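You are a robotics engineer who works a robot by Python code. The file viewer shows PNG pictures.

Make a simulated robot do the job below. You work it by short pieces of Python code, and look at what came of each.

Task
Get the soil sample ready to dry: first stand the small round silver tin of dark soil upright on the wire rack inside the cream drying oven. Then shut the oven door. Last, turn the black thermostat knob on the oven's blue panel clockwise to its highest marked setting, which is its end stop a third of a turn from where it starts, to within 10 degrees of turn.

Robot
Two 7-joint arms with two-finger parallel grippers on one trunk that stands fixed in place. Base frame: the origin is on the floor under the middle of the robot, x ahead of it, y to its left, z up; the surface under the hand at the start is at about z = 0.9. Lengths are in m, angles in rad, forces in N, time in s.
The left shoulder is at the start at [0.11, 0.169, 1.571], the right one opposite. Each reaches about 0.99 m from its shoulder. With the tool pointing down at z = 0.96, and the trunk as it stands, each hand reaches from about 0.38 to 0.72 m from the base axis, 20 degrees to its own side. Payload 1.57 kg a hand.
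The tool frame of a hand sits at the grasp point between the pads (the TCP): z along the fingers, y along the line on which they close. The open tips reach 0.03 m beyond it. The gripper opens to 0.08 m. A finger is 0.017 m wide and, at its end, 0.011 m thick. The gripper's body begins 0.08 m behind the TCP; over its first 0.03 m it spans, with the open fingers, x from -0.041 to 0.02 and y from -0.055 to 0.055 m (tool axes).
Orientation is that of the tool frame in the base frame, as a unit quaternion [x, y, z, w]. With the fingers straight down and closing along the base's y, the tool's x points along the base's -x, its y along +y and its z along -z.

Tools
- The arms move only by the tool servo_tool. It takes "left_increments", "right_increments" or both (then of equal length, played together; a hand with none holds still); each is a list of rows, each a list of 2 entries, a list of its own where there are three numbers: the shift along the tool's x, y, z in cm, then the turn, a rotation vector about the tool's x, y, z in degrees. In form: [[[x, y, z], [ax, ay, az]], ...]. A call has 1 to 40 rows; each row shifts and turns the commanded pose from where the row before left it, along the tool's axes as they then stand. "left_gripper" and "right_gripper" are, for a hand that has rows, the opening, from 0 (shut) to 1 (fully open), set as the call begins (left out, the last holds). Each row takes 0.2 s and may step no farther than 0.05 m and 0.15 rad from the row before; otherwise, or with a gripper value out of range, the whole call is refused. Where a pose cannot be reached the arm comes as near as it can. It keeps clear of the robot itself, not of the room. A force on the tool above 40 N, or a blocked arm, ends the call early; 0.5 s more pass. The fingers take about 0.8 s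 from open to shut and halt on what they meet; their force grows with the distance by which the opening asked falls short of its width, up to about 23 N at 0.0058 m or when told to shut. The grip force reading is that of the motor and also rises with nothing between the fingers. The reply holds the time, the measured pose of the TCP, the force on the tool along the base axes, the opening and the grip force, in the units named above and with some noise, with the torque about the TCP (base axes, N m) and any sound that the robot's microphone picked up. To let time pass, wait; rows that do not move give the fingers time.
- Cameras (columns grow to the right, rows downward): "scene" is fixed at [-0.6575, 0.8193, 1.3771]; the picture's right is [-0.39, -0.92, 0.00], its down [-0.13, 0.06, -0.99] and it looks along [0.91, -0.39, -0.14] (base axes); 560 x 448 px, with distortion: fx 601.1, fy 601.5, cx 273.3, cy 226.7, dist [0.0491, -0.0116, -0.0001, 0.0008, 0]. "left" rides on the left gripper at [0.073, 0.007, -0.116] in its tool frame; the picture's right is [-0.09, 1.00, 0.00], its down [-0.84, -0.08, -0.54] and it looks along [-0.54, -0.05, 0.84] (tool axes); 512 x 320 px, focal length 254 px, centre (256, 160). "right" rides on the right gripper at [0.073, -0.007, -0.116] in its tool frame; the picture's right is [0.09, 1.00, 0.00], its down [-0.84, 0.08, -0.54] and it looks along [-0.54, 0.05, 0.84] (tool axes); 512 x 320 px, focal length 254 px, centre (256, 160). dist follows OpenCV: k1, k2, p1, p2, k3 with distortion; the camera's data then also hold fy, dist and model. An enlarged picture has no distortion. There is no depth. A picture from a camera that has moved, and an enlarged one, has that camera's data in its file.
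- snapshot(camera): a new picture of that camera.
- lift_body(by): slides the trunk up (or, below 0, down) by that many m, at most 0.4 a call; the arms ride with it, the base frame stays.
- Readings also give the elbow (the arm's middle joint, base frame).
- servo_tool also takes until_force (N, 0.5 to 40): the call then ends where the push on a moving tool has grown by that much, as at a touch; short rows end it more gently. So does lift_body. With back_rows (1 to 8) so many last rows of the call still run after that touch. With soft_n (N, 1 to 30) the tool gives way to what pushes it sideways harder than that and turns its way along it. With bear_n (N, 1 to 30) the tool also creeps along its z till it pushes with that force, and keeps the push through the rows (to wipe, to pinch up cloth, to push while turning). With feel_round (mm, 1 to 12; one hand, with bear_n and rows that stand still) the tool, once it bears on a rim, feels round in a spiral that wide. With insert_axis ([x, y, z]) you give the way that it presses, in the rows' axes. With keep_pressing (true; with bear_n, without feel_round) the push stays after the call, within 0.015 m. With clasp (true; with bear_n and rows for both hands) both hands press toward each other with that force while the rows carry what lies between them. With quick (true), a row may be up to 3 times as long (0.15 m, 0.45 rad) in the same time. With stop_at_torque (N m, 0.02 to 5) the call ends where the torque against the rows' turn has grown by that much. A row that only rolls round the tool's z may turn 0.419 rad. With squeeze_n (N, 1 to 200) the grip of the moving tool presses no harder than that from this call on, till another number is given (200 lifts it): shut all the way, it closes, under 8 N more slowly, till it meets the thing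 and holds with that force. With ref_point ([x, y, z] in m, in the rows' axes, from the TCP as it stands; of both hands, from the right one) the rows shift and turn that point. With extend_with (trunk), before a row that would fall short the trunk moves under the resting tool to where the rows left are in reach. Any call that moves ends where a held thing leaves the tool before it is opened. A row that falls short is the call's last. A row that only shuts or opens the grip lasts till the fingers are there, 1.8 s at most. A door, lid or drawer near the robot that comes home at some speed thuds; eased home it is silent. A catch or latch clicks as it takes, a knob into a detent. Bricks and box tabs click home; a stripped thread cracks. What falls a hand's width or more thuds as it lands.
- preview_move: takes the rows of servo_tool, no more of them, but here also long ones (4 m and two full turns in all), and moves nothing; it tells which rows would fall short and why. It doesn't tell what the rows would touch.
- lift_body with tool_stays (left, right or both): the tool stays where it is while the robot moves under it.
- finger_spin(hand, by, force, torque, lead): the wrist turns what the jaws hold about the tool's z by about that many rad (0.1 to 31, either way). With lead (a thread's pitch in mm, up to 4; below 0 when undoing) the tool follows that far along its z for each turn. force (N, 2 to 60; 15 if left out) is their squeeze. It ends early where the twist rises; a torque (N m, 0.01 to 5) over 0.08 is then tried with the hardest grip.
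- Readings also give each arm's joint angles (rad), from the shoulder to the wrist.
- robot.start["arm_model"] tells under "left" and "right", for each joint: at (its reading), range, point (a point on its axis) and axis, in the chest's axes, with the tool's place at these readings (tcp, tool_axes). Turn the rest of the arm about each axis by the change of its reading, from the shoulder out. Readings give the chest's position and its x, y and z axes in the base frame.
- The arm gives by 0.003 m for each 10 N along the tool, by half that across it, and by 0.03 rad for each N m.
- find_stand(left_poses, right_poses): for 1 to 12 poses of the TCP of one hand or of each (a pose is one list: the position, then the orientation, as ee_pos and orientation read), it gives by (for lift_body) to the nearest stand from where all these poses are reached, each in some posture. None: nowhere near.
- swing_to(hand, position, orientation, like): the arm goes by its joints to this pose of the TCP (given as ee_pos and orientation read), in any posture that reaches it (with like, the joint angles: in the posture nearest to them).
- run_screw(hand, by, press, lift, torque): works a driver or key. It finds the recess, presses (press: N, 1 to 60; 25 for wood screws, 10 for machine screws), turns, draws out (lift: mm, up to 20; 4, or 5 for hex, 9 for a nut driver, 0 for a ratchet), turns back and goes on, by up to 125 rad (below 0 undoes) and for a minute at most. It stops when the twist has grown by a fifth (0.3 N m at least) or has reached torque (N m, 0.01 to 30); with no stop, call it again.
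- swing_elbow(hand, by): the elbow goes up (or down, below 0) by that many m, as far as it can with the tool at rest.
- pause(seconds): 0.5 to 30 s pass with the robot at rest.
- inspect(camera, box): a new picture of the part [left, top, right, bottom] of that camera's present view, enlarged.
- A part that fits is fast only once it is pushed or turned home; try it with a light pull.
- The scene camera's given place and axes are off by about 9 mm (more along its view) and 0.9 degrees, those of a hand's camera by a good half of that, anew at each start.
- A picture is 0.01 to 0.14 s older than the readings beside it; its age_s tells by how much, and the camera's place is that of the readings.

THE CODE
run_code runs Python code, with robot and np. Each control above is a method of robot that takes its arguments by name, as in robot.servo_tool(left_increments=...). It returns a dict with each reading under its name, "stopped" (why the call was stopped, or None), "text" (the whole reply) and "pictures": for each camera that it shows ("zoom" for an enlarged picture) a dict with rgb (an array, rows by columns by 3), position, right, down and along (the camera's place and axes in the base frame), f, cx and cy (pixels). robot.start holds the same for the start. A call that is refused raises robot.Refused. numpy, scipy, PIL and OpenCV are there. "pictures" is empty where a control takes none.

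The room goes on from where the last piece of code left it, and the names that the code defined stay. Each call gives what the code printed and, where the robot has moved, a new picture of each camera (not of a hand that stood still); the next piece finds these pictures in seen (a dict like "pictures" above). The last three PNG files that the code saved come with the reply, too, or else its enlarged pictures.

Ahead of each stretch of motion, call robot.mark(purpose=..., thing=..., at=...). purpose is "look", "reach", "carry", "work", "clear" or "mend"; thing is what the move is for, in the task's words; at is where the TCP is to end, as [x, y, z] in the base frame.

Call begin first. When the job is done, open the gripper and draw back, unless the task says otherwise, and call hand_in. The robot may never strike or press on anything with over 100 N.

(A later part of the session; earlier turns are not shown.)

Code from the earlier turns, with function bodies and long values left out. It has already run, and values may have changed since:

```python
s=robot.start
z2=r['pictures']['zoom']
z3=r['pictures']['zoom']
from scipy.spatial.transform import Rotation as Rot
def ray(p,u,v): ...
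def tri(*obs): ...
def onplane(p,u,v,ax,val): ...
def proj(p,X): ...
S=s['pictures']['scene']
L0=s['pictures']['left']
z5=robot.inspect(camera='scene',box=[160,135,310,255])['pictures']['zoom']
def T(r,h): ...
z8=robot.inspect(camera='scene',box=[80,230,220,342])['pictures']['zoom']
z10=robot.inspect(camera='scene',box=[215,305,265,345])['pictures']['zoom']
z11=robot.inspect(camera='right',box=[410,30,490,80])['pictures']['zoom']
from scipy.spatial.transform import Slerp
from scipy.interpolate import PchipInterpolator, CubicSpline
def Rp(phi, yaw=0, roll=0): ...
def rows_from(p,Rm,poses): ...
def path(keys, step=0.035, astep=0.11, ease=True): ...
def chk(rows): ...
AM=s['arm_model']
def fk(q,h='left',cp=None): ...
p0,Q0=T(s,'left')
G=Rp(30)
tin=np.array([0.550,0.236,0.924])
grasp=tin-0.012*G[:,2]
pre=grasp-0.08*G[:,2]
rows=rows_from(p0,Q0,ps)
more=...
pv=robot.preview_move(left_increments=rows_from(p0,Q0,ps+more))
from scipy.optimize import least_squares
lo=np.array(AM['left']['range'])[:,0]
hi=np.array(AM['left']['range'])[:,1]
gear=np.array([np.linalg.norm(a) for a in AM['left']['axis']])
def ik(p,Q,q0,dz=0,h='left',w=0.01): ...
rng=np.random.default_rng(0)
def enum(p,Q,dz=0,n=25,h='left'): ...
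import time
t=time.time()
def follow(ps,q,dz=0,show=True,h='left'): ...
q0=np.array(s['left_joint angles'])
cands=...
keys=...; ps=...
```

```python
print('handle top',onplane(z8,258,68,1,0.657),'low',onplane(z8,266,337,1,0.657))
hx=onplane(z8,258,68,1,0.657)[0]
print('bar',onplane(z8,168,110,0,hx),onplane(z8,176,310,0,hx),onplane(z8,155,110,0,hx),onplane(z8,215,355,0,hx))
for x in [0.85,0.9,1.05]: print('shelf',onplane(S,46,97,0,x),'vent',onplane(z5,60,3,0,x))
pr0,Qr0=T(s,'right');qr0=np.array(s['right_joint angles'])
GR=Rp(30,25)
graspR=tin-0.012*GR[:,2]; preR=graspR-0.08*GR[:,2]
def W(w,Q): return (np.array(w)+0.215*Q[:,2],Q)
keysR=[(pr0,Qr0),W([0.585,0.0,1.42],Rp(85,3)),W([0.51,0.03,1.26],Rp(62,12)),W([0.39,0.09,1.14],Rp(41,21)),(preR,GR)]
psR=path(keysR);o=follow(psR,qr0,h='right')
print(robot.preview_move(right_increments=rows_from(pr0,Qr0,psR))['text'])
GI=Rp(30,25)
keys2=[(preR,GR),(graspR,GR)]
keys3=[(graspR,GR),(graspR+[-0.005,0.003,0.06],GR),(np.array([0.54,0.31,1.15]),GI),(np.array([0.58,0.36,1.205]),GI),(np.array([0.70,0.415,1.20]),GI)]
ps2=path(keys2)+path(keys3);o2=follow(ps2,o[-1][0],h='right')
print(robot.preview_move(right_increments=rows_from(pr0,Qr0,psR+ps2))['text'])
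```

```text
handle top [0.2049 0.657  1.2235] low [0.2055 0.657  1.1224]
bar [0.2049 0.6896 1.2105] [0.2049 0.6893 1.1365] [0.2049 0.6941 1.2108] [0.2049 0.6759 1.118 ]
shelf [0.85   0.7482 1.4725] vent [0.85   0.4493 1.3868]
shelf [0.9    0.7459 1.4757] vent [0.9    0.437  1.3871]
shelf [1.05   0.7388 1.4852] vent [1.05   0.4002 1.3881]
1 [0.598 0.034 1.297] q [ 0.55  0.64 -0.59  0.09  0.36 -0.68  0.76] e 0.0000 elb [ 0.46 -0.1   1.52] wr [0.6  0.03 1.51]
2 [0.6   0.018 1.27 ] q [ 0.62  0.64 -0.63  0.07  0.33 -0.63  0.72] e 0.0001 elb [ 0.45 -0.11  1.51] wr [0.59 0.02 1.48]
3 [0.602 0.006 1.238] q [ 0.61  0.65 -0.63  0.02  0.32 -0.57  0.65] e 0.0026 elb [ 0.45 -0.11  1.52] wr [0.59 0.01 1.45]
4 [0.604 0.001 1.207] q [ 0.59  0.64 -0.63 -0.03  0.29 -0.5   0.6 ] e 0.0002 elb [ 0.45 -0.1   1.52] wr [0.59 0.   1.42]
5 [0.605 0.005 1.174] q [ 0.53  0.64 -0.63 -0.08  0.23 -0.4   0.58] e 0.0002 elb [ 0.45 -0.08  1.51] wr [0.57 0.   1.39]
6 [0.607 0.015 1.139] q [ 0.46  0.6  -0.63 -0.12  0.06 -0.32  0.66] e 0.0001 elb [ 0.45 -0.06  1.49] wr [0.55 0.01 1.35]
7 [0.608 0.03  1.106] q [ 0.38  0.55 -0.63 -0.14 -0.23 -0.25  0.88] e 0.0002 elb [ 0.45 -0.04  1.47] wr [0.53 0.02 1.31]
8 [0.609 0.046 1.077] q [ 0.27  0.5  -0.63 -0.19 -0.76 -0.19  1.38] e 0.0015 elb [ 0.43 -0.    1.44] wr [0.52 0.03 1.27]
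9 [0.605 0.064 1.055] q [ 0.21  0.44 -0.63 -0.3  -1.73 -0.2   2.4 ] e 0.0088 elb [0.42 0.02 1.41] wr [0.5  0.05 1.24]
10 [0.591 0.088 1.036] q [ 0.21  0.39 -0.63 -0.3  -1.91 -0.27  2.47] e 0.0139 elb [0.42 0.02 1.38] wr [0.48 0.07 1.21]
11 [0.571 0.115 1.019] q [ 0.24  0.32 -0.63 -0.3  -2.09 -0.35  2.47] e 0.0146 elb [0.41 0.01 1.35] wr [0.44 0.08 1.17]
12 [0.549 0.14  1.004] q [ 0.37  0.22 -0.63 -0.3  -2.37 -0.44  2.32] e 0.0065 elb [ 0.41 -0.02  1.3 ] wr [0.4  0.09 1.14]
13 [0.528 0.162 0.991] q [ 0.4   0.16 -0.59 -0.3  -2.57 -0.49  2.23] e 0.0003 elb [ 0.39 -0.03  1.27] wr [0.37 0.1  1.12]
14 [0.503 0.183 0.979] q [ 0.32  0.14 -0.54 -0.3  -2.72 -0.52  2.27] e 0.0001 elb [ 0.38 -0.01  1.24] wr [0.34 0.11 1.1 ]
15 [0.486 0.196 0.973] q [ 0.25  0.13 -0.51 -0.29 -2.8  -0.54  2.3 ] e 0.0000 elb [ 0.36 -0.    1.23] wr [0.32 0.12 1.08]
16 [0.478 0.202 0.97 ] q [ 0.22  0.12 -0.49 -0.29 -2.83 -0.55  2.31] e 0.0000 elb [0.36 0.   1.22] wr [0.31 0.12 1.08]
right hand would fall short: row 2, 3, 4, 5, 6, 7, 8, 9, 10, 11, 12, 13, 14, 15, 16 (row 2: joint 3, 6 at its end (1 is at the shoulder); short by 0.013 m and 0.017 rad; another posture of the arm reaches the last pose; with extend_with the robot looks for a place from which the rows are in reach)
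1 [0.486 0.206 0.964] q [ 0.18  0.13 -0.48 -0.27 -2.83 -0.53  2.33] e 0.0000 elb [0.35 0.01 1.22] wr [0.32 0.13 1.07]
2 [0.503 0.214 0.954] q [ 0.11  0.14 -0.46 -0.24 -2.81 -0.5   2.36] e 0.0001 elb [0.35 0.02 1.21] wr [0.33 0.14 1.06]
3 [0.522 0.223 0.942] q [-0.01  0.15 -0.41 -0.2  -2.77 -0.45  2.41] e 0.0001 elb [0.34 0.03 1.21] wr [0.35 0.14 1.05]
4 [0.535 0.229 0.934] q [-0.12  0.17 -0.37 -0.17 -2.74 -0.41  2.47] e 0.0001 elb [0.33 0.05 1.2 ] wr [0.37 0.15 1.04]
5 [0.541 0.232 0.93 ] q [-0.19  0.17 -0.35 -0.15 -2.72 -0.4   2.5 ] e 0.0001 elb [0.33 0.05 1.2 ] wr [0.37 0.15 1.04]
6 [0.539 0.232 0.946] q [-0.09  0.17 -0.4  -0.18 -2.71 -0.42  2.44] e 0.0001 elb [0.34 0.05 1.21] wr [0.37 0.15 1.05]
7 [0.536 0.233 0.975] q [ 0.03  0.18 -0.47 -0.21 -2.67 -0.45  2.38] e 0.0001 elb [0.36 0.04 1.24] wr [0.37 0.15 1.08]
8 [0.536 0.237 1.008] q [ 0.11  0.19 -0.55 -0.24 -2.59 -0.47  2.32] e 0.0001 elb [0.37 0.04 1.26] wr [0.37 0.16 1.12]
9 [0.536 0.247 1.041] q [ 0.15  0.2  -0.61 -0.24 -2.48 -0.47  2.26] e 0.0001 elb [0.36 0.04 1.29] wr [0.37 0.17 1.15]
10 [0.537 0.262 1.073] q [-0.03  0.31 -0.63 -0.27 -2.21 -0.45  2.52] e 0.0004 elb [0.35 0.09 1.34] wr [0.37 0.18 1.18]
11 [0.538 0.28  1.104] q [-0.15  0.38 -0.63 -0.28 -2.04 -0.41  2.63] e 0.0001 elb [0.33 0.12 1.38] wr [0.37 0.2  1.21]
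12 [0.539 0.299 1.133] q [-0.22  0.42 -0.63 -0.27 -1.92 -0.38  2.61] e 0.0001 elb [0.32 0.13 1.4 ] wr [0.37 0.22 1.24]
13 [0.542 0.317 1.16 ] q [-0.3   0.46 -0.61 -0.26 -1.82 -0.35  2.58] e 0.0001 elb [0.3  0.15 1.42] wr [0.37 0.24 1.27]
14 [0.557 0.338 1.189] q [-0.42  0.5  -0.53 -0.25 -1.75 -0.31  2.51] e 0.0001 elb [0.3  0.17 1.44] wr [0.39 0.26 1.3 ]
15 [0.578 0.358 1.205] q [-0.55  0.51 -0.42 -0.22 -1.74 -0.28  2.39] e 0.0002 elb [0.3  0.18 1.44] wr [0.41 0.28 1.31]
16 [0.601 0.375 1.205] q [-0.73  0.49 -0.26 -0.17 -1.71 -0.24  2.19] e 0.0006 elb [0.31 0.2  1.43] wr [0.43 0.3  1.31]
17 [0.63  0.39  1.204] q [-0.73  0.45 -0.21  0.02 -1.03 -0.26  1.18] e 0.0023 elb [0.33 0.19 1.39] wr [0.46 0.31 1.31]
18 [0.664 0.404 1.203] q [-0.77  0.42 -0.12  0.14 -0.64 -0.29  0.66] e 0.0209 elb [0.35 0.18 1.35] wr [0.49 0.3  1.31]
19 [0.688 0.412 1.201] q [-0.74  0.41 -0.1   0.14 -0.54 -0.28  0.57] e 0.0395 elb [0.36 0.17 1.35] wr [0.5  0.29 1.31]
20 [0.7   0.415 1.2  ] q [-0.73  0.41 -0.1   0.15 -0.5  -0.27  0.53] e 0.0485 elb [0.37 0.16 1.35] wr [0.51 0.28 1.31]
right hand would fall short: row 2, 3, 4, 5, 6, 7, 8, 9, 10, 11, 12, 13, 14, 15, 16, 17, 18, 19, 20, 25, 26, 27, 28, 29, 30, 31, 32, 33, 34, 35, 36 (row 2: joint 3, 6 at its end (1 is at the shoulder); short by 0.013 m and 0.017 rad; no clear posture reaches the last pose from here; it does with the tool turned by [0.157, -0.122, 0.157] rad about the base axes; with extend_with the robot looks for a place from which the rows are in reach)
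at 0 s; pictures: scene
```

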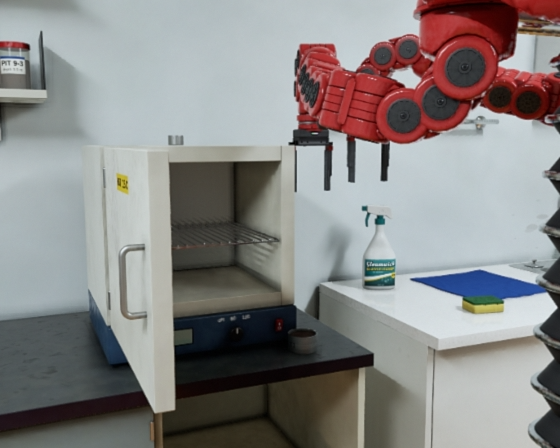

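```python
def fkv(Qs,h='left',cp=None):
    m=AM[h];n=len(Qs);Rm=np.tile(np.eye(3),(n,1,1));t=np.zeros((n,3));pts=[]
    for i in range(7):
        a=np.array(m['axis'][i]);c=np.array(m['point'][i])
        pts.append(Rm@c+t)
        Ri=Rot.from_rotvec(np.outer(Qs[:,i]-m['at'][i],a)).as_matrix()
        t=np.einsum('nij,nj->ni',Rm,c-Ri@c)+t;Rm=Rm@Ri
    pts.append(Rm@np.array(m['tcp'])+t)
    C=np.array(s['chest axes']).T;cp=np.array(s['chest position'] if cp is None else cp)
    return np.stack(pts,1)@C.T+cp, C@Rm@np.array(m['tool_axes']).T
Qs=rng.uniform(lo,hi,(400000,7));Qs[:,0]=0
P,_=fkv(Qs)
w=P[:,5];rad=np.hypot(w[:,0]-0.1096,w[:,1]-0.1707)
for z in np.arange(1.7,0.85,-0.05):
    m=np.abs(w[:,2]-z)<0.005
    if m.any(): print(round(z,2),np.round([rad[m].min(),np.percentile(rad[m],10),np.median(rad[m]),rad[m].max()],3))
print(fk(np.zeros(7)))
print(robot.find_stand(left_poses=[list(grasp)+list(Rot.from_matrix(G).as_quat())]))
```

```text
1.7 [0.243 0.301 0.388 0.522]
1.65 [0.179 0.273 0.391 0.562]
1.6 [0.137 0.263 0.417 0.581]
1.55 [0.128 0.263 0.45  0.597]
1.5 [0.146 0.281 0.478 0.608]
1.45 [0.185 0.302 0.489 0.614]
1.4 [0.191 0.316 0.484 0.614]
1.35 [0.155 0.304 0.462 0.61 ]
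1.3 [0.018 0.263 0.43  0.602]
1.25 [0.007 0.201 0.403 0.588]
1.2 [0.001 0.167 0.372 0.568]
1.15 [0.002 0.146 0.338 0.544]
1.1 [0.002 0.136 0.302 0.51 ]
1.05 [0.006 0.133 0.27  0.467]
1.0 [0.003 0.117 0.232 0.414]
0.95 [0.002 0.082 0.175 0.333]
0.9 [0.001 0.047 0.102 0.208]
(array([[0.1096, 0.1707, 1.5693],
       [0.1968, 0.1707, 1.4174],
       [0.1968, 0.1411, 1.3106],
       [0.2307, 0.1412, 1.0841],
       [0.2307, 0.1412, 1.0266],
       [0.1373, 0.1411, 0.9169],
       [0.1373, 0.1411, 0.8569],
       [0.1373, 0.1411, 0.7019]]), array([[-1.    , -0.0005, -0.0004],
       [-0.0005,  1.    , -0.    ],
       [ 0.0004, -0.    , -1.    ]]))
{'stopped': None, 'text': 'by: 0.0', 'by': 0.0, 'pictures': {}}
at 0 s; pictures: scene
```

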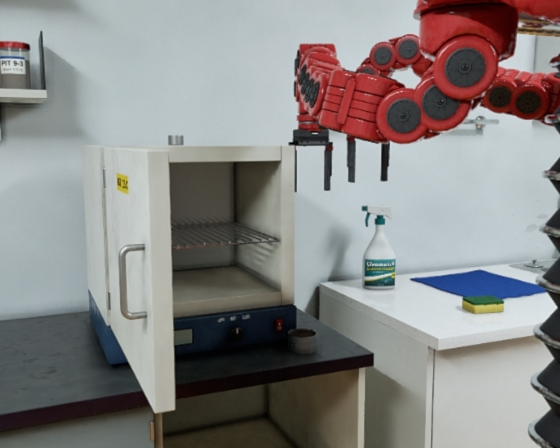

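```python
print('bottle',onplane(S,379,286,2,0.9),'sponge',onplane(S,483,310,2,0.9))
PH=22
G=Rp(PH); tin=np.array([0.550,0.236,0.923])
grasp=tin-0.012*G[:,2]; pre=grasp-0.075*G[:,2]
def rotabout(p,Q,c,ax,deg):
    M=Rot.from_rotvec(np.radians(deg)*np.array(ax,float)).as_matrix()
    return (np.array(c)+M@(p-np.array(c)),M@Q)
def rightrows(n,m=7,ang=-20):
    out=[]
    for i in range(1,n+1):
        u=min(i/m,1);u=0.5*u+0.5*(3*u*u-2*u**3)
        p,Q=rotabout(pr0,Qr0,[0.11,-0.169,0],[0,0,1],ang*u)
        Qn=Q@Rot.from_euler('y',-8*u,degrees=True).as_matrix()
        out.append((p-0.215*Q[:,2]+0.215*Qn[:,2]+[0,0,-0.02*u],Qn))
    return out
keys=[(p0,Q0),(np.array([0.70,0.150,1.25]),Rp(73)),(np.array([0.70,0.135,1.16]),Rp(48)),(np.array([0.57,0.155,1.06]),Rp(28)),(np.array([0.485,0.215,0.99]),Rp(23)),(pre,G)]
ps=path(keys);o=follow(ps,q0)
psr=rightrows(len(ps));print(psr[-1][0],psr[-1][1][:,2])
print(robot.preview_move(left_increments=rows_from(p0,Q0,ps),right_increments=rows_from(pr0,Qr0,psr))['text'])
more=[(grasp,G),(grasp+[-0.005,0.003,0.06],G),(np.array([0.535,0.32,1.13]),G),(np.array([0.56,0.39,1.20]),G),(np.array([0.70,0.395,1.20]),G),(np.array([0.70,0.395,1.175]),G)]
o2=follow(path([(pre,G)]+more),o[-1][0])
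print(robot.preview_move(left_increments=rows_from(p0,Q0,ps+more),right_increments=rows_from(pr0,Qr0,rightrows(len(ps)+len(more))))['text'])
```

```text
bottle [ 0.992  -0.2553  0.9   ] sponge [ 0.6404 -0.3715  0.9   ]
1 [0.665 0.166 1.284] q [ 0.82  0.6  -0.53  0.1   0.22 -0.67  0.34] e 0.0000 elb [0.47 0.23 1.5 ] wr [0.65 0.17 1.5 ]
2 [0.683 0.159 1.273] q [ 0.82  0.59 -0.55  0.1   0.15 -0.64  0.34] e 0.0000 elb [0.47 0.22 1.49] wr [0.65 0.16 1.49]
3 [0.697 0.153 1.259] q [ 0.86  0.58 -0.6   0.09  0.08 -0.59  0.37] e 0.0001 elb [0.47 0.22 1.48] wr [0.65 0.15 1.47]
4 [0.7   0.148 1.243] q [ 0.89  0.62 -0.63  0.03  0.14 -0.49  0.4 ] e 0.0003 elb [0.46 0.21 1.5 ] wr [0.63 0.15 1.45]
5 [0.7   0.143 1.222] q [ 0.85  0.65 -0.63 -0.04  0.18 -0.38  0.42] e 0.0029 elb [0.45 0.19 1.51] wr [0.61 0.14 1.42]
6 [0.7   0.139 1.2  ] q [ 0.78  0.65 -0.63 -0.1   0.11 -0.27  0.48] e 0.0026 elb [0.45 0.17 1.51] wr [0.59 0.14 1.38]
7 [0.7   0.136 1.177] q [ 0.68  0.62 -0.63 -0.16 -0.18 -0.17  0.77] e 0.0006 elb [0.46 0.14 1.5 ] wr [0.57 0.14 1.35]
8 [0.7   0.135 1.156] q [ 0.62  0.58 -0.63 -0.19 -0.62 -0.13  1.2 ] e 0.0168 elb [0.46 0.12 1.48] wr [0.57 0.14 1.33]
9 [0.686 0.136 1.135] q [ 0.65  0.57 -0.63 -0.19 -0.61 -0.12  1.14] e 0.0382 elb [0.46 0.13 1.47] wr [0.57 0.15 1.32]
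10 [0.66  0.14  1.115] q [ 0.37  0.51 -0.28 -0.29  0.32  0.18 -0.17] e 0.0006 elb [0.52 0.17 1.44] wr [0.49 0.14 1.25]
11 [0.626 0.144 1.095] q [ 0.57  0.45 -0.41 -0.3   0.4   0.26 -0.29] e 0.0002 elb [0.51 0.2  1.39] wr [0.45 0.14 1.22]
12 [0.593 0.15  1.076] q [ 0.71  0.38 -0.45 -0.3   0.34  0.34 -0.41] e 0.0001 elb [0.49 0.23 1.34] wr [0.41 0.15 1.19]
13 [0.566 0.156 1.057] q [ 0.76  0.32 -0.42 -0.3   0.2   0.4  -0.49] e 0.0001 elb [0.48 0.25 1.29] wr [0.38 0.16 1.16]
14 [0.541 0.168 1.039] q [ 0.82  0.27 -0.39 -0.3   0.06  0.43 -0.55] e 0.0001 elb [0.46 0.27 1.26] wr [0.35 0.17 1.13]
15 [0.517 0.186 1.022] q [ 0.87  0.24 -0.34 -0.3  -0.09  0.45 -0.58] e 0.0000 elb [0.44 0.29 1.23] wr [0.32 0.19 1.11]
16 [0.496 0.204 1.003] q [ 0.9   0.22 -0.29 -0.29 -0.23  0.46 -0.59] e 0.0000 elb [0.41 0.31 1.2 ] wr [0.3  0.2  1.09]
17 [0.48  0.221 0.981] q [ 0.92  0.2  -0.25 -0.27 -0.37  0.45 -0.57] e 0.0000 elb [0.39 0.32 1.18] wr [0.28 0.22 1.06]
18 [0.472 0.231 0.964] q [ 0.93  0.19 -0.22 -0.25 -0.44  0.44 -0.54] e 0.0000 elb [0.38 0.33 1.17] wr [0.27 0.23 1.05]
19 [0.469 0.236 0.956] q [ 0.94  0.19 -0.2  -0.24 -0.48  0.44 -0.52] e 0.0000 elb [0.37 0.33 1.17] wr [0.27 0.24 1.04]
[ 0.6682 -0.1459  1.2926] [ 0.1288 -0.0472 -0.9905]
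every row is in reach
1 [0.491 0.236 0.942] q [ 0.91  0.19 -0.21 -0.21 -0.46  0.4  -0.46] e 0.0000 elb [0.38 0.32 1.17] wr [0.29 0.24 1.02]
2 [0.523 0.236 0.93 ] q [ 0.87  0.19 -0.22 -0.17 -0.44  0.35 -0.38] e 0.0000 elb [0.39 0.31 1.17] wr [0.32 0.24 1.01]
3 [0.539 0.236 0.928] q [ 0.85  0.2  -0.22 -0.16 -0.42  0.33 -0.36] e 0.0000 elb [0.4  0.3  1.18] wr [0.34 0.24 1.01]
4 [0.536 0.237 0.955] q [ 0.88  0.22 -0.25 -0.2  -0.37  0.36 -0.42] e 0.0001 elb [0.41 0.32 1.2 ] wr [0.34 0.24 1.03]
5 [0.534 0.24  0.993] q [ 0.92  0.25 -0.28 -0.25 -0.29  0.4  -0.48] e 0.0001 elb [0.42 0.33 1.22] wr [0.33 0.24 1.07]
6 [0.534 0.248 1.023] q [ 0.95  0.27 -0.32 -0.29 -0.24  0.42 -0.49] e 0.0000 elb [0.43 0.34 1.24] wr [0.33 0.25 1.1 ]
7 [0.534 0.263 1.053] q [ 1.19  0.28 -0.43 -0.3  -0.19  0.38 -0.6 ] e 0.0002 elb [0.41 0.37 1.27] wr [0.33 0.26 1.13]
8 [0.534 0.283 1.082] q [ 1.41  0.29 -0.55 -0.3  -0.13  0.33 -0.66] e 0.0001 elb [0.38 0.4  1.31] wr [0.34 0.28 1.16]
9 [0.535 0.304 1.109] q [ 1.53  0.32 -0.63 -0.3  -0.07  0.3  -0.61] e 0.0006 elb [0.36 0.41 1.34] wr [0.34 0.3  1.19]
10 [0.535 0.324 1.135] q [ 1.5   0.36 -0.63 -0.3  -0.1   0.31 -0.46] e 0.0165 elb [0.37 0.41 1.37] wr [0.34 0.33 1.2 ]
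11 [0.54  0.351 1.164] q [ 1.45  0.43 -0.63 -0.3  -0.15  0.3  -0.24] e 0.0275 elb [0.38 0.41 1.4 ] wr [0.35 0.36 1.22]
12 [0.549 0.378 1.19 ] q [ 1.42  0.49 -0.63 -0.3  -0.2   0.29 -0.01] e 0.0284 elb [0.39 0.4  1.43] wr [0.36 0.39 1.24]
13 [0.561 0.39  1.2  ] q [ 1.39  0.53 -0.63 -0.3  -0.2   0.28  0.1 ] e 0.0212 elb [0.4  0.39 1.45] wr [0.37 0.4  1.26]
14 [0.59  0.392 1.2  ] q [ 1.33  0.56 -0.63 -0.3  -0.14  0.26  0.16] e 0.0007 elb [0.41 0.36 1.47] wr [0.39 0.39 1.28]
15 [0.634 0.394 1.2  ] q [ 1.24  0.55 -0.57 -0.26 -0.19  0.21  0.19] e 0.0001 elb [0.43 0.36 1.47] wr [0.43 0.39 1.28]
16 [0.676 0.395 1.2  ] q [ 1.15  0.54 -0.52 -0.22 -0.25  0.16  0.23] e 0.0001 elb [0.44 0.36 1.46] wr [0.48 0.39 1.28]
17 [0.699 0.395 1.2  ] q [ 1.1   0.54 -0.49 -0.2  -0.3   0.14  0.26] e 0.0000 elb [0.45 0.36 1.46] wr [0.5  0.39 1.28]
18 [0.7   0.395 1.188] q [ 1.1   0.52 -0.48 -0.19 -0.31  0.14  0.23] e 0.0000 elb [0.45 0.36 1.45] wr [0.5  0.4  1.27]
19 [0.7   0.395 1.175] q [ 1.09  0.5  -0.47 -0.19 -0.32  0.14  0.19] e 0.0000 elb [0.45 0.37 1.44] wr [0.5  0.4  1.26]
every row is in reach
at 0 s; pictures: scene
```

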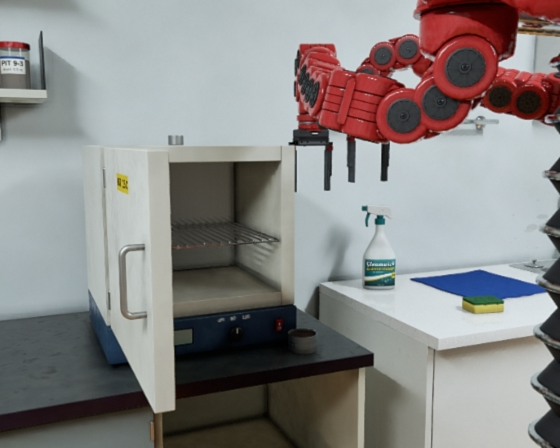

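```python
def show(r,h='left'):
    print(r['stopped'],'| t',r.get('time_s'),'pos',r[h+'_ee_pos'],'F',r[h+'_wrist_force'],'Tq',r[h+'_wrist_torque'],'gap',r[h+'_finger_gap'],'gf',r[h+'_gripper_force'])
    print('  q',r[h+'_joint angles'],'elbow',r[h+'_elbow'],'chest',r['chest position'])
    print('  axes',T(r,h)[1].T.round(3).tolist())
robot.mark(purpose='reach',thing='small round silver tin of dark soil',at=[float(x) for x in grasp])
r=robot.servo_tool(left_increments=rows_from(p0,Q0,ps),right_increments=rows_from(pr0,Qr0,psr),left_gripper=1.0)
print(r['text']);show(r)
```

```text
time_s: 5.8
left_ee_pos: [0.4682, 0.2369, 0.9545]
left_orientation: [0.001, 0.829, 0.002, 0.559]
left_wrist_force: [-1.9, -0.2, -0.3]
left_wrist_torque: [0.0, -0.01, -0.01]
left_finger_gap: 0.0802
left_gripper_force: 0.0
left_joint angles: [0.368, -0.176, 0.117, 0.487, 1.054, -0.117, -0.932]
left_elbow: [0.0529, 0.1907, 1.0868]
right_ee_pos: [0.6668, -0.1468, 1.2937]
right_orientation: [0.173, 0.983, -0.013, 0.067]
right_wrist_force: [0.8, -0.2, -0.6]
right_wrist_torque: [0.01, -0.01, -0.03]
right_finger_gap: 0.0799
right_gripper_force: 0.0
right_joint angles: [0.899, 0.609, -0.614, 0.113, 0.168, -0.667, 0.759]
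right_elbow: [0.4577, -0.2104, 1.5025]
left joints allow a turn about the tool's z of: [5.236, -5.411]
right joints allow a turn about the tool's z of: [2.269, -3.665]
trunk travel left (down, up): [-0.884, 0.006]
chest position: [0.0021, -0.0001, 1.4852]
chest axes: [[1.0, 0.0, -0.002], [0.0, 1.0, 0.0001], [0.002, -0.0001, 1.0]]
None | t 5.8 pos [0.4682, 0.2369, 0.9545] F [-1.9, -0.2, -0.3] Tq [0.0, -0.01, -0.01] gap 0.0802 gf 0.0
  q [0.368, -0.176, 0.117, 0.487, 1.054, -0.117, -0.932] elbow [0.0529, 0.1907, 1.0868] chest [0.0021, -0.0001, 1.4852]
  axes [[-0.375, 0.004, -0.927], [-0.001, 1.0, 0.004], [0.927, 0.002, -0.375]]
at 6 s; pictures: scene, right, left
```

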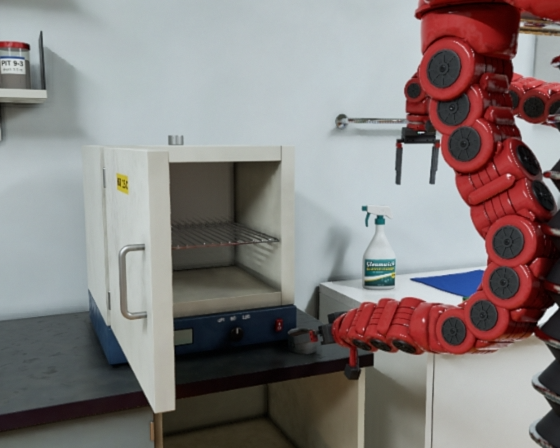

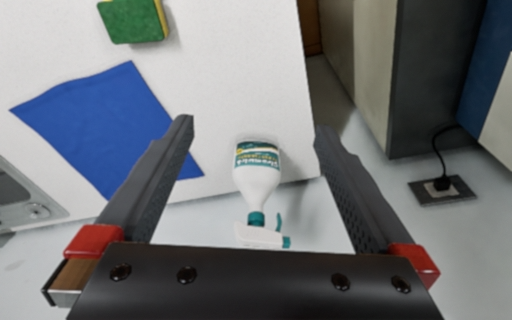

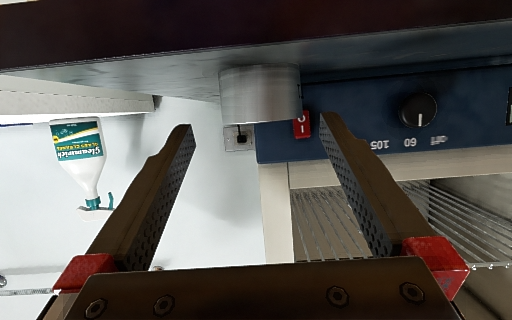

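```python
L1=seen['left'];r1=r
print({a:b for a,b in L1.items() if a!='rgb'})
a1=robot.inspect(camera='left',box=[170,40,350,152])['pictures']['zoom']
a2=robot.inspect(camera='left',box=[360,65,500,153])['pictures']['zoom']
a3=robot.inspect(camera='scene',box=[270,290,390,386])['pictures']['zoom']
p1,Q1=T(r1,'left')
for sg in [-1,1]:
    for x in [-0.0085,0.0085]:
        print(sg,x,proj(a1,p1+Q1@np.array([x,sg*0.0401,0.03])),proj(a1,p1+Q1@np.array([x,sg*0.0511,0.03])))
```

```text
{'position': array([0.3352, 0.2447, 0.933 ]), 'right': array([0.0374, 0.9953, 0.0893]), 'down': array([-0.187 , -0.0808,  0.979 ]), 'along': array([ 0.9817, -0.0533,  0.1831]), 'f': 254.3, 'cx': 256.0, 'cy': 160.0, 'age_s': 0.038}
-1 -0.0085 [ 71.6015 302.0057] [ 24.8874 305.7735]
-1 0.0085 [ 54.3236 234.3576] [  4.9744 238.5924]
1 -0.0085 [422.324  273.7181] [471.8647 269.7224]
1 0.0085 [425.4681 202.5085] [477.9844 198.0019]
at 6 s; pictures: 030_zoom.png, 031_zoom.png, 032_zoom.png
```

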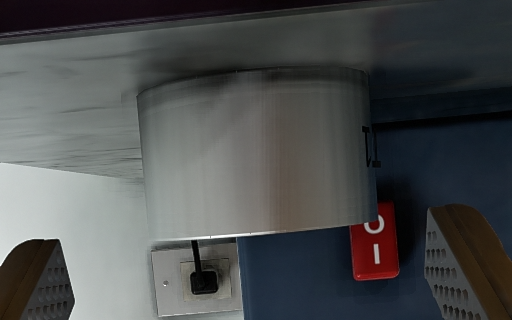

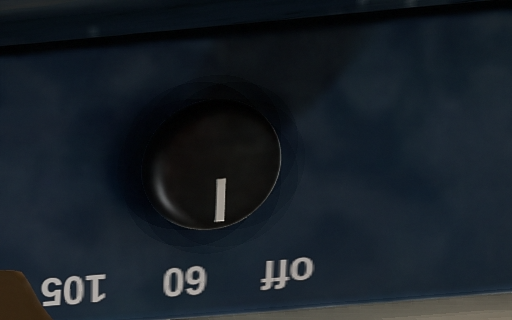

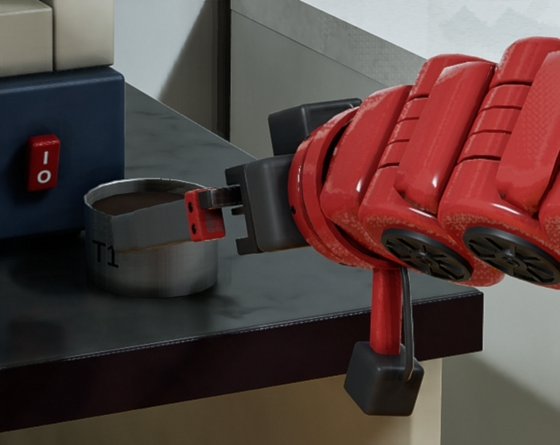

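```python
a1c=dict(a1);a1c['cx']+=3.0;a1c['cy']+=3.0
for nm,pp in [('raw',a1),('corr',a1c)]:
    print(nm)
    for uv in [(138,100),(147.5,238),(369,75),(378,218)]:
        o_,d_=ray(pp,*uv);print(uv,np.degrees(np.arctan2(d_[1],d_[0])),onplane(pp,*uv,0,0.546))
    az=[np.arctan2(*ray(pp,*uv)[1][[1,0]]) for uv in [(143,170),(373.5,147)]]
    for D in [0.21,0.215,0.22]:
        print(D,pp['position'][:2]+D*np.array([np.cos(np.mean(az)),np.sin(np.mean(az))]),2*D*np.sin((az[1]-az[0])/2))
    print('front bottom',onplane(pp,255,70,0,0.517),'front top',onplane(pp,265,234,0,0.517))
    print('bench edge',onplane(pp,250,21,0,0.461),onplane(pp,10,43,0,0.461))
print('switch',tri((z2,341,180),(z3,198,151),(a1,375,240)))
print('mark tip',tri((z10,247,263),(z11,248,183),(a2,219,221)))
print('mark inner',tri((z10,248,316),(z11,219,175),(a2,221,179)))
print('60',tri((z10,202,150),(z11,263,274),(a2,185,282)))
print('cam cube',onplane(a3,383,378,1,0.245),onplane(a3,383,414,1,0.245),onplane(a3,345,385,1,0.245),onplane(a3,424,372,1,0.245))
print('motor',onplane(a3,272,113,1,0.237),onplane(a3,360,100,1,0.237))
```

```text
raw
(138, 100) -9.452265193591098 [0.546  0.2096 0.901 ]
(147.5, 238) -9.907211799827277 [0.546  0.2079 0.9394]
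(369, 75) 7.952534998435555 [0.546  0.2741 0.9005]
(378, 218) 8.035628109611434 [0.546  0.2745 0.9396]
0.21 [0.5452 0.2416] 0.06446016158359066
0.215 [0.5502 0.2416] 0.06599492733558092
0.22 [0.5552 0.2415] 0.06752969308757119
front bottom [0.517  0.2432 0.9013] front top [0.517  0.2423 0.9401]
bench edge [0.461  0.2435 0.9034] [0.461  0.2035 0.9029]
corr
(138, 100) -9.6500364331403 [0.546  0.2089 0.9001]
(147.5, 238) -10.111068193892008 [0.546  0.2071 0.9384]
(369, 75) 7.746333002689625 [0.546  0.2734 0.8997]
(378, 218) 7.822087975795893 [0.546  0.2737 0.9386]
0.21 [0.5452 0.2409] 0.06442758139778786
0.215 [0.5502 0.2408] 0.06596157143106852
0.22 [0.5552 0.2407] 0.06749556146434918
front bottom [0.517  0.2426 0.9005] front top [0.517  0.2417 0.9393]
bench edge [0.461  0.2431 0.9029] [0.461  0.2031 0.9024]
switch (array([0.5958, 0.2771, 0.9477]), [0.0019, 0.0019, 0.0031])
mark tip (array([0.5798, 0.3847, 0.9568]), [0.0009, 0.0029, 0.0026])
mark inner (array([0.5798, 0.3844, 0.9458]), [0.0011, 0.0035, 0.0032])
60 (array([0.5994, 0.3872, 0.9751]), [0.0009, 0.003, 0.0027])
cam cube [0.3102 0.245  0.9333] [0.3096 0.245  0.9177] [0.3416 0.245  0.9186] [0.278  0.245  0.9476]
motor [0.4254 0.237  1.0149] [0.3471 0.237  1.0419]
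at 6 s; pictures: none, as the robot has not moved
```

```python
tin=np.array([0.550,0.2408,0.924]);grasp=tin-0.012*G[:,2]
robot.mark(purpose='reach',thing='small round silver tin of dark soil',at=[float(x) for x in grasp])
ps=path([(p1,Q1),(grasp-0.04*G[:,2],G),(grasp,G)],step=0.02)
rows=rows_from(p1,Q1,ps);print(chk(rows))
r=robot.servo_tool(left_increments=rows);show(r)
Z=[[0,0,0],[0,0,0]]
if r['stopped'] is None and np.linalg.norm(np.array(r['left_ee_pos'])-grasp)<0.004 and np.linalg.norm(r['left_wrist_force'])<5:
    r=robot.servo_tool(left_increments=[Z],left_gripper=0.0,squeeze_n=16);show(r)
```

```text
(6, np.float64(1.78), np.float64(0.11))
None | t 8.4 pos [0.5387, 0.2407, 0.9309] F [-0.7, -0.4, -0.1] Tq [0.01, 0.01, -0.04] gap 0.0802 gf 0.1
  q [0.264, -0.096, 0.07, 0.415, 1.026, -0.101, -0.958] elbow [0.1215, 0.1981, 1.0666] chest [0.0025, -0.0001, 1.4852]
  axes [[-0.375, -0.002, -0.927], [0.002, 1.0, -0.003], [0.927, -0.003, -0.375]]
None | t 9.3 pos [0.5392, 0.2402, 0.9305] F [-1.0, -1.0, 0.0] Tq [-0.05, -0.06, -0.05] gap 0.0668 gf 13.9
  q [0.265, -0.096, 0.066, 0.415, 1.016, -0.103, -0.958] elbow [0.1206, 0.1999, 1.0663] chest [0.0025, -0.0001, 1.4852]
  axes [[-0.377, -0.001, -0.926], [0.001, 1.0, -0.002], [0.926, -0.002, -0.377]]
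at 9 s; pictures: scene, left
```

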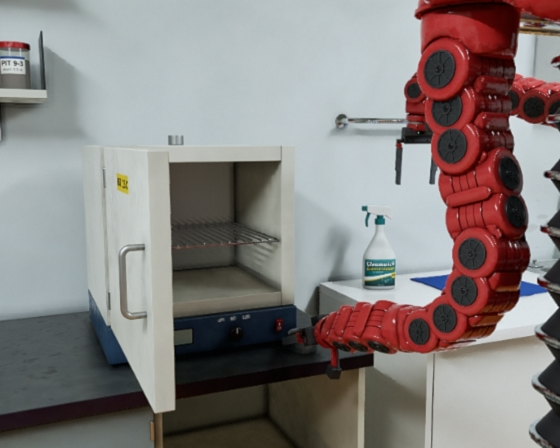

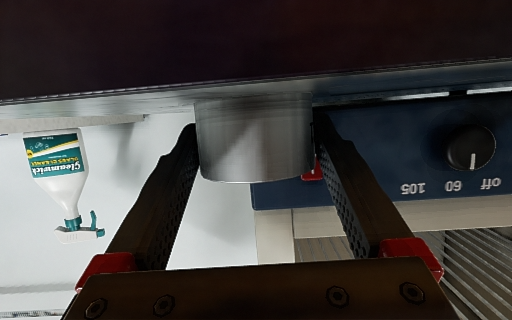

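```python
L2=seen['left'];r2=r
b1=robot.inspect(camera='left',box=[392,110,512,205])['pictures']['zoom']
b2=robot.inspect(camera='left',box=[170,80,350,192])['pictures']['zoom']
p2,Q2=T(r2,'left')
front=np.array([0.565,0.40,1.205])
keys=[(p2,G),(p2+[-0.006,0.003,0.055],G),(np.array([0.535,0.32,1.125]),G),(front,G)]
ps=path(keys,step=0.03);rows=rows_from(p2,Q2,ps);print(chk(rows))
o=follow(ps+[(np.array([0.63,0.40,1.205]),G),(np.array([0.70,0.40,1.20]),G),(np.array([0.70,0.40,1.175]),G)],np.array(r2['left_joint angles']))
print(robot.preview_move(left_increments=rows_from(p2,Q2,ps+path([(front,G),(np.array([0.70,0.40,1.20]),G),(np.array([0.70,0.40,1.17]),G)])))['text'])
```

```text
(14, np.float64(2.85), np.float64(0.21))
1 [0.537 0.24  0.943] q [ 0.42 -0.05  0.16  0.42  1.1  -0.17 -0.87] e 0.0001 elb [0.16 0.24 1.09] wr [0.34 0.24 1.02]
2 [0.534 0.242 0.966] q [ 0.57 -0.07  0.09  0.48  0.91 -0.24 -0.78] e 0.0003 elb [0.15 0.21 1.09] wr [0.33 0.24 1.05]
3 [0.533 0.244 0.992] q [ 0.64 -0.07  0.06  0.53  0.81 -0.3  -0.71] e 0.0002 elb [0.15 0.2  1.09] wr [0.33 0.24 1.07]
4 [0.533 0.251 1.017] q [ 0.68 -0.07  0.04  0.57  0.77 -0.35 -0.64] e 0.0001 elb [0.15 0.19 1.09] wr [0.33 0.25 1.1 ]
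5 [0.533 0.262 1.042] q [ 0.73 -0.07  0.04  0.6   0.76 -0.4  -0.57] e 0.0001 elb [0.16 0.2  1.08] wr [0.33 0.26 1.12]
6 [0.534 0.277 1.066] q [ 0.79 -0.05  0.04  0.62  0.77 -0.44 -0.5 ] e 0.0001 elb [0.17 0.21 1.08] wr [0.33 0.28 1.15]
7 [0.534 0.293 1.09 ] q [ 0.85 -0.03  0.04  0.64  0.81 -0.48 -0.44] e 0.0001 elb [0.18 0.23 1.08] wr [0.33 0.29 1.17]
8 [0.535 0.31  1.112] q [ 1.06 -0.05 -0.15  0.65  0.77 -0.58 -0.77] e 0.0017 elb [0.23 0.18 1.09] wr [0.34 0.31 1.19]
9 [0.536 0.326 1.133] q [ 1.18 -0.08 -0.36  0.65  0.56 -0.67 -1.14] e 0.0044 elb [0.3  0.15 1.14] wr [0.34 0.33 1.21]
10 [0.54  0.343 1.152] q [ 1.19 -0.04 -0.32  0.65  0.63 -0.68 -0.98] e 0.0092 elb [0.29 0.19 1.13] wr [0.34 0.35 1.22]
11 [0.547 0.361 1.171] q [ 1.17  0.02 -0.25  0.65  0.73 -0.68 -0.74] e 0.0100 elb [0.29 0.24 1.11] wr [0.35 0.37 1.24]
12 [0.556 0.381 1.189] q [ 1.14  0.07 -0.19  0.65  0.8  -0.68 -0.52] e 0.0065 elb [0.29 0.29 1.11] wr [0.36 0.39 1.26]
13 [0.562 0.394 1.2  ] q [ 1.12  0.1  -0.15  0.65  0.83 -0.68 -0.41] e 0.0023 elb [0.29 0.32 1.12] wr [0.36 0.4  1.28]
14 [0.565 0.4   1.205] q [ 1.12  0.11 -0.14  0.65  0.84 -0.68 -0.36] e 0.0000 elb [0.29 0.33 1.12] wr [0.37 0.4  1.29]
15 [0.63  0.4   1.205] q [ 0.94  0.15 -0.13  0.6   0.65 -0.63 -0.4 ] e 0.0001 elb [0.33 0.33 1.14] wr [0.43 0.4  1.29]
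16 [0.7 0.4 1.2] q [ 0.82  0.19 -0.13  0.52  0.51 -0.56 -0.45] e 0.0001 elb [0.37 0.32 1.16] wr [0.5  0.4  1.28]
17 [0.7   0.4   1.175] q [ 0.82  0.17 -0.12  0.51  0.53 -0.53 -0.51] e 0.0000 elb [0.36 0.32 1.15] wr [0.5  0.4  1.26]
every row is in reach
at 9 s; pictures: scene, 036_zoom.png, 037_zoom.png
```

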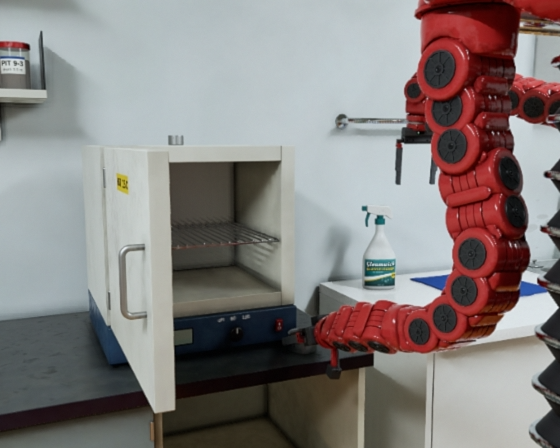

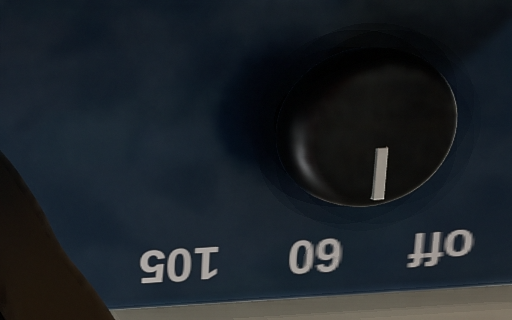

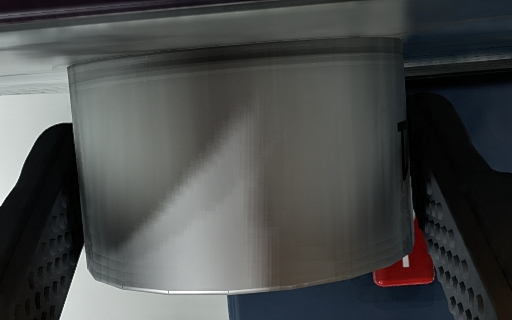

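```python
front=np.array([0.572,0.44,1.203])
keys=[(p2,G),(p2+[-0.005,0.005,0.05],G),(np.array([0.548,0.35,1.06]),G),(np.array([0.556,0.43,1.15]),G),(np.array([0.560,0.44,1.188]),G),(front,G)]
ps=path(keys,step=0.03);rows=rows_from(p2,Q2,ps);print(chk(rows))
o=follow(ps+[(np.array([0.63,0.44,1.203]),G),(np.array([0.70,0.44,1.20]),G),(np.array([0.70,0.44,1.175]),G)],np.array(r2['left_joint angles']))
print(robot.preview_move(left_increments=rows_from(p2,Q2,ps+path([(front,G),(np.array([0.70,0.44,1.20]),G),(np.array([0.70,0.44,1.17]),G)])))['text'])
```

```text
(15, np.float64(3.12), np.float64(0.21))
1 [0.537 0.241 0.944] q [ 0.44 -0.05  0.16  0.43  1.09 -0.18 -0.87] e 0.0001 elb [0.16 0.24 1.09] wr [0.34 0.24 1.02]
2 [0.535 0.243 0.968] q [ 0.57 -0.06  0.09  0.49  0.91 -0.25 -0.78] e 0.0003 elb [0.15 0.21 1.09] wr [0.34 0.24 1.05]
3 [0.534 0.249 0.99 ] q [ 0.64 -0.07  0.07  0.53  0.83 -0.3  -0.71] e 0.0001 elb [0.15 0.2  1.09] wr [0.34 0.25 1.07]
4 [0.537 0.265 1.007] q [ 0.69 -0.06  0.07  0.55  0.83 -0.33 -0.66] e 0.0001 elb [0.15 0.21 1.09] wr [0.34 0.26 1.09]
5 [0.54  0.289 1.023] q [ 0.74 -0.04  0.09  0.56  0.86 -0.36 -0.61] e 0.0000 elb [0.16 0.23 1.09] wr [0.34 0.29 1.1 ]
6 [0.544 0.316 1.037] q [ 0.8  -0.02  0.11  0.56  0.91 -0.38 -0.58] e 0.0000 elb [0.17 0.25 1.09] wr [0.34 0.32 1.12]
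7 [0.547 0.342 1.053] q [ 0.85  0.    0.12  0.56  0.95 -0.4  -0.54] e 0.0000 elb [0.17 0.28 1.09] wr [0.35 0.34 1.13]
8 [0.549 0.362 1.071] q [ 0.89  0.02  0.13  0.57  0.99 -0.43 -0.5 ] e 0.0000 elb [0.18 0.3  1.09] wr [0.35 0.36 1.15]
9 [0.551 0.384 1.09 ] q [ 0.93  0.05  0.13  0.57  1.03 -0.45 -0.45] e 0.0000 elb [0.18 0.32 1.1 ] wr [0.35 0.38 1.17]
10 [0.553 0.404 1.11 ] q [ 0.96  0.07  0.14  0.57  1.07 -0.47 -0.4 ] e 0.0000 elb [0.19 0.34 1.11] wr [0.35 0.4  1.19]
11 [0.554 0.42  1.132] q [ 0.99  0.1   0.14  0.58  1.1  -0.49 -0.35] e 0.0000 elb [0.2  0.37 1.12] wr [0.35 0.42 1.21]
12 [0.556 0.432 1.155] q [ 1.01  0.12  0.14  0.58  1.12 -0.51 -0.28] e 0.0000 elb [0.21 0.39 1.13] wr [0.36 0.43 1.24]
13 [0.559 0.44  1.182] q [ 1.03  0.15  0.14  0.59  1.15 -0.54 -0.18] e 0.0000 elb [0.22 0.41 1.14] wr [0.36 0.44 1.26]
14 [0.566 0.44  1.197] q [ 1.02  0.17  0.13  0.6   1.15 -0.55 -0.13] e 0.0000 elb [0.23 0.42 1.15] wr [0.37 0.44 1.28]
15 [0.572 0.44  1.203] q [ 1.    0.17  0.13  0.6   1.14 -0.55 -0.11] e 0.0000 elb [0.24 0.42 1.15] wr [0.37 0.44 1.28]
16 [0.63  0.44  1.203] q [ 0.85  0.19  0.12  0.55  0.98 -0.53 -0.19] e 0.0001 elb [0.29 0.41 1.16] wr [0.43 0.44 1.28]
17 [0.7  0.44 1.2 ] q [ 0.72  0.23  0.09  0.47  0.83 -0.49 -0.32] e 0.0001 elb [0.34 0.39 1.18] wr [0.5  0.44 1.28]
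18 [0.7   0.44  1.175] q [ 0.72  0.21  0.08  0.46  0.82 -0.47 -0.4 ] e 0.0000 elb [0.34 0.38 1.17] wr [0.5  0.44 1.26]
every row is in reach
at 9 s; pictures: scene
```

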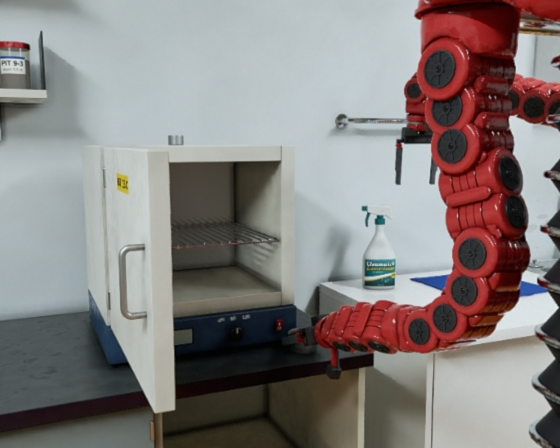

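```python
robot.mark(purpose='carry',thing='small round silver tin of dark soil',at=[0.70,0.44,1.178])
r=robot.servo_tool(left_increments=rows);show(r);r3=r
```

```text
None | t 13.3 pos [0.5711, 0.4413, 1.2015] F [-0.5, -0.7, -1.7] Tq [-0.02, 0.04, 0.01] gap 0.0668 gf 14.3
  q [0.953, 0.086, 0.04, 0.546, 0.925, -0.49, -0.527] elbow [0.2206, 0.3484, 1.168] chest [0.0036, 0.0007, 1.4848]
  axes [[-0.372, 0.002, -0.928], [0.002, 1.0, 0.001], [0.928, -0.001, -0.372]]
at 13 s; pictures: scene, left
```

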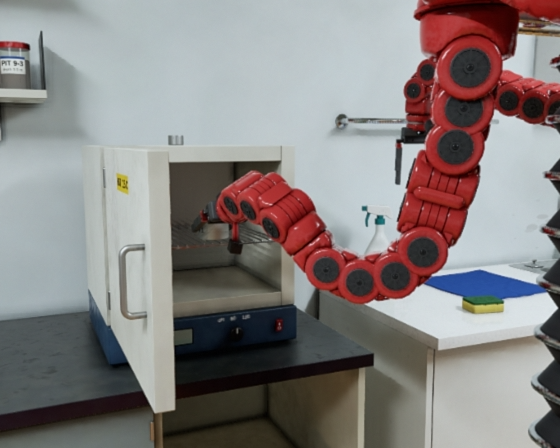

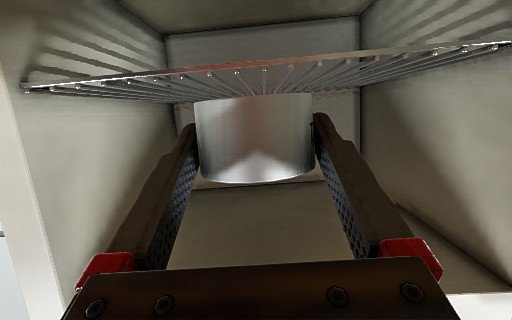

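```python
L3=seen['left']
c1=robot.inspect(camera='left',box=[170,30,350,142])['pictures']['zoom']
c2=robot.inspect(camera='scene',box=[165,160,295,264])['pictures']['zoom']
for uv in [(27,92),(184,77),(210,74),(237,72),(264,69),(292,66),(319,63),(347,61),(405,55),(435,52),(465,49),(496,46)]:
    print(uv,onplane(L3,uv[0]-1,uv[1]-1,0,0.629))
print(tri((L3,26,91),(z5,439,386)))
print('back corners',onplane(L3,164,36,0,0.947),onplane(L3,359,17,0,0.947))
```

```text
(27, 92) [0.629  0.27   1.1496]
(184, 77) [0.629  0.3914 1.1497]
(210, 74) [0.629  0.4108 1.1494]
(237, 72) [0.629  0.4306 1.1498]
(264, 69) [0.629  0.4503 1.1495]
(292, 66) [0.629  0.4704 1.1493]
(319, 63) [0.629  0.4897 1.1491]
(347, 61) [0.629  0.5094 1.1495]
(405, 55) [0.629  0.5495 1.1493]
(435, 52) [0.629  0.5699 1.1492]
(465, 49) [0.629  0.5901 1.1491]
(496, 46) [0.629  0.6107 1.1491]
(array([0.6386, 0.2606, 1.1459]), [0.0022, 0.0022])
back corners [0.947  0.2696 1.0248] [0.947  0.6329 1.0273]
at 13 s; pictures: 044_zoom.png, 045_zoom.png
```

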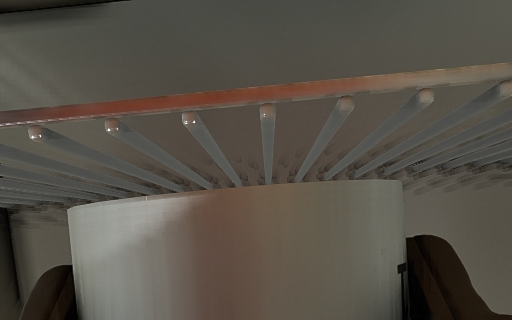

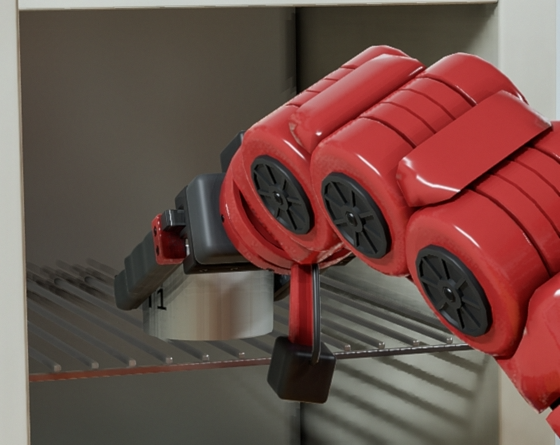

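```python
p3,Q3=T(r3,'left')
tgt=np.array([0.705,0.4405,1.188])
ps=path([(p3,G),(np.array([0.64,0.4405,1.202]),G),(np.array([0.695,0.4405,1.198]),G),(tgt,G)],step=0.028)
rows=rows_from(p3,Q3,ps);print(chk(rows))
r=robot.servo_tool(left_increments=rows);show(r)
if r['stopped'] is None:
    p,Q=T(r,'left')
    ps=[(p+np.array([0,0,-0.002*i]),Q) for i in range(1,7)]
    r=robot.servo_tool(left_increments=rows_from(p,Q,ps),until_force=2.5);show(r);print(r['text'])
r4=r
```

```text
(7, np.float64(2.71), np.float64(0.18))
None | t 15.3 pos [0.7045, 0.44, 1.1876] F [0.0, 0.3, -1.5] Tq [0.0, 0.03, 0.0] gap 0.0668 gf 14.0
  q [0.644, 0.18, 0.052, 0.412, 0.75, -0.387, -0.555] elbow [0.3194, 0.3511, 1.1942] chest [0.0046, 0.0009, 1.4838]
  axes [[-0.377, -0.002, -0.926], [-0.002, 1.0, -0.001], [0.926, 0.001, -0.377]]
stopped in row 6 (left hand): the force on the tool changed by as much as was asked; the commanded pose now lies on the row's line, as far along as the tool got | t 16.9 pos [0.7058, 0.4405, 1.1807] F [1.3, -0.3, -0.6] Tq [0.0, -0.01, 0.04] gap 0.0668 gf 14.5
  q [0.642, 0.178, 0.052, 0.407, 0.756, -0.382, -0.569] elbow [0.3191, 0.3526, 1.1891] chest [0.0045, 0.0009, 1.4837]
  axes [[-0.377, -0.002, -0.926], [-0.002, 1.0, -0.001], [0.926, 0.001, -0.377]]
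time_s: 16.9
left_ee_pos: [0.7058, 0.4405, 1.1807]
left_orientation: [-0.001, 0.83, 0.0, 0.558]
left_wrist_force: [1.3, -0.3, -0.6]
left_wrist_torque: [0.0, -0.01, 0.04]
left_finger_gap: 0.0668
left_gripper_force: 14.5
left_joint angles: [0.642, 0.178, 0.052, 0.407, 0.756, -0.382, -0.569]
left_elbow: [0.3191, 0.3526, 1.1891]
right_ee_pos: [0.6672, -0.1453, 1.2934]
right_orientation: [0.173, 0.983, -0.014, 0.067]
right_wrist_force: [-0.3, -0.1, 0.2]
right_wrist_torque: [-0.01, 0.0, 0.01]
right_finger_gap: 0.0799
right_gripper_force: 0.1
right_joint angles: [0.899, 0.609, -0.616, 0.115, 0.168, -0.668, 0.761]
right_elbow: [0.4552, -0.2147, 1.503]
left joints allow a turn about the tool's z of: [2.443, -4.014]
trunk travel left (down, up): [-0.884, 0.006]
chest position: [0.0045, 0.0009, 1.4837]
chest axes: [[1.0, 0.0, -0.003], [0.0, 1.0, -0.0005], [0.003, 0.0005, 1.0]]
stopped in row 6 (left hand): the force on the tool changed by as much as was asked; the commanded pose now lies on the row's line, as far along as the tool got
at 17 s; pictures: scene, left
```

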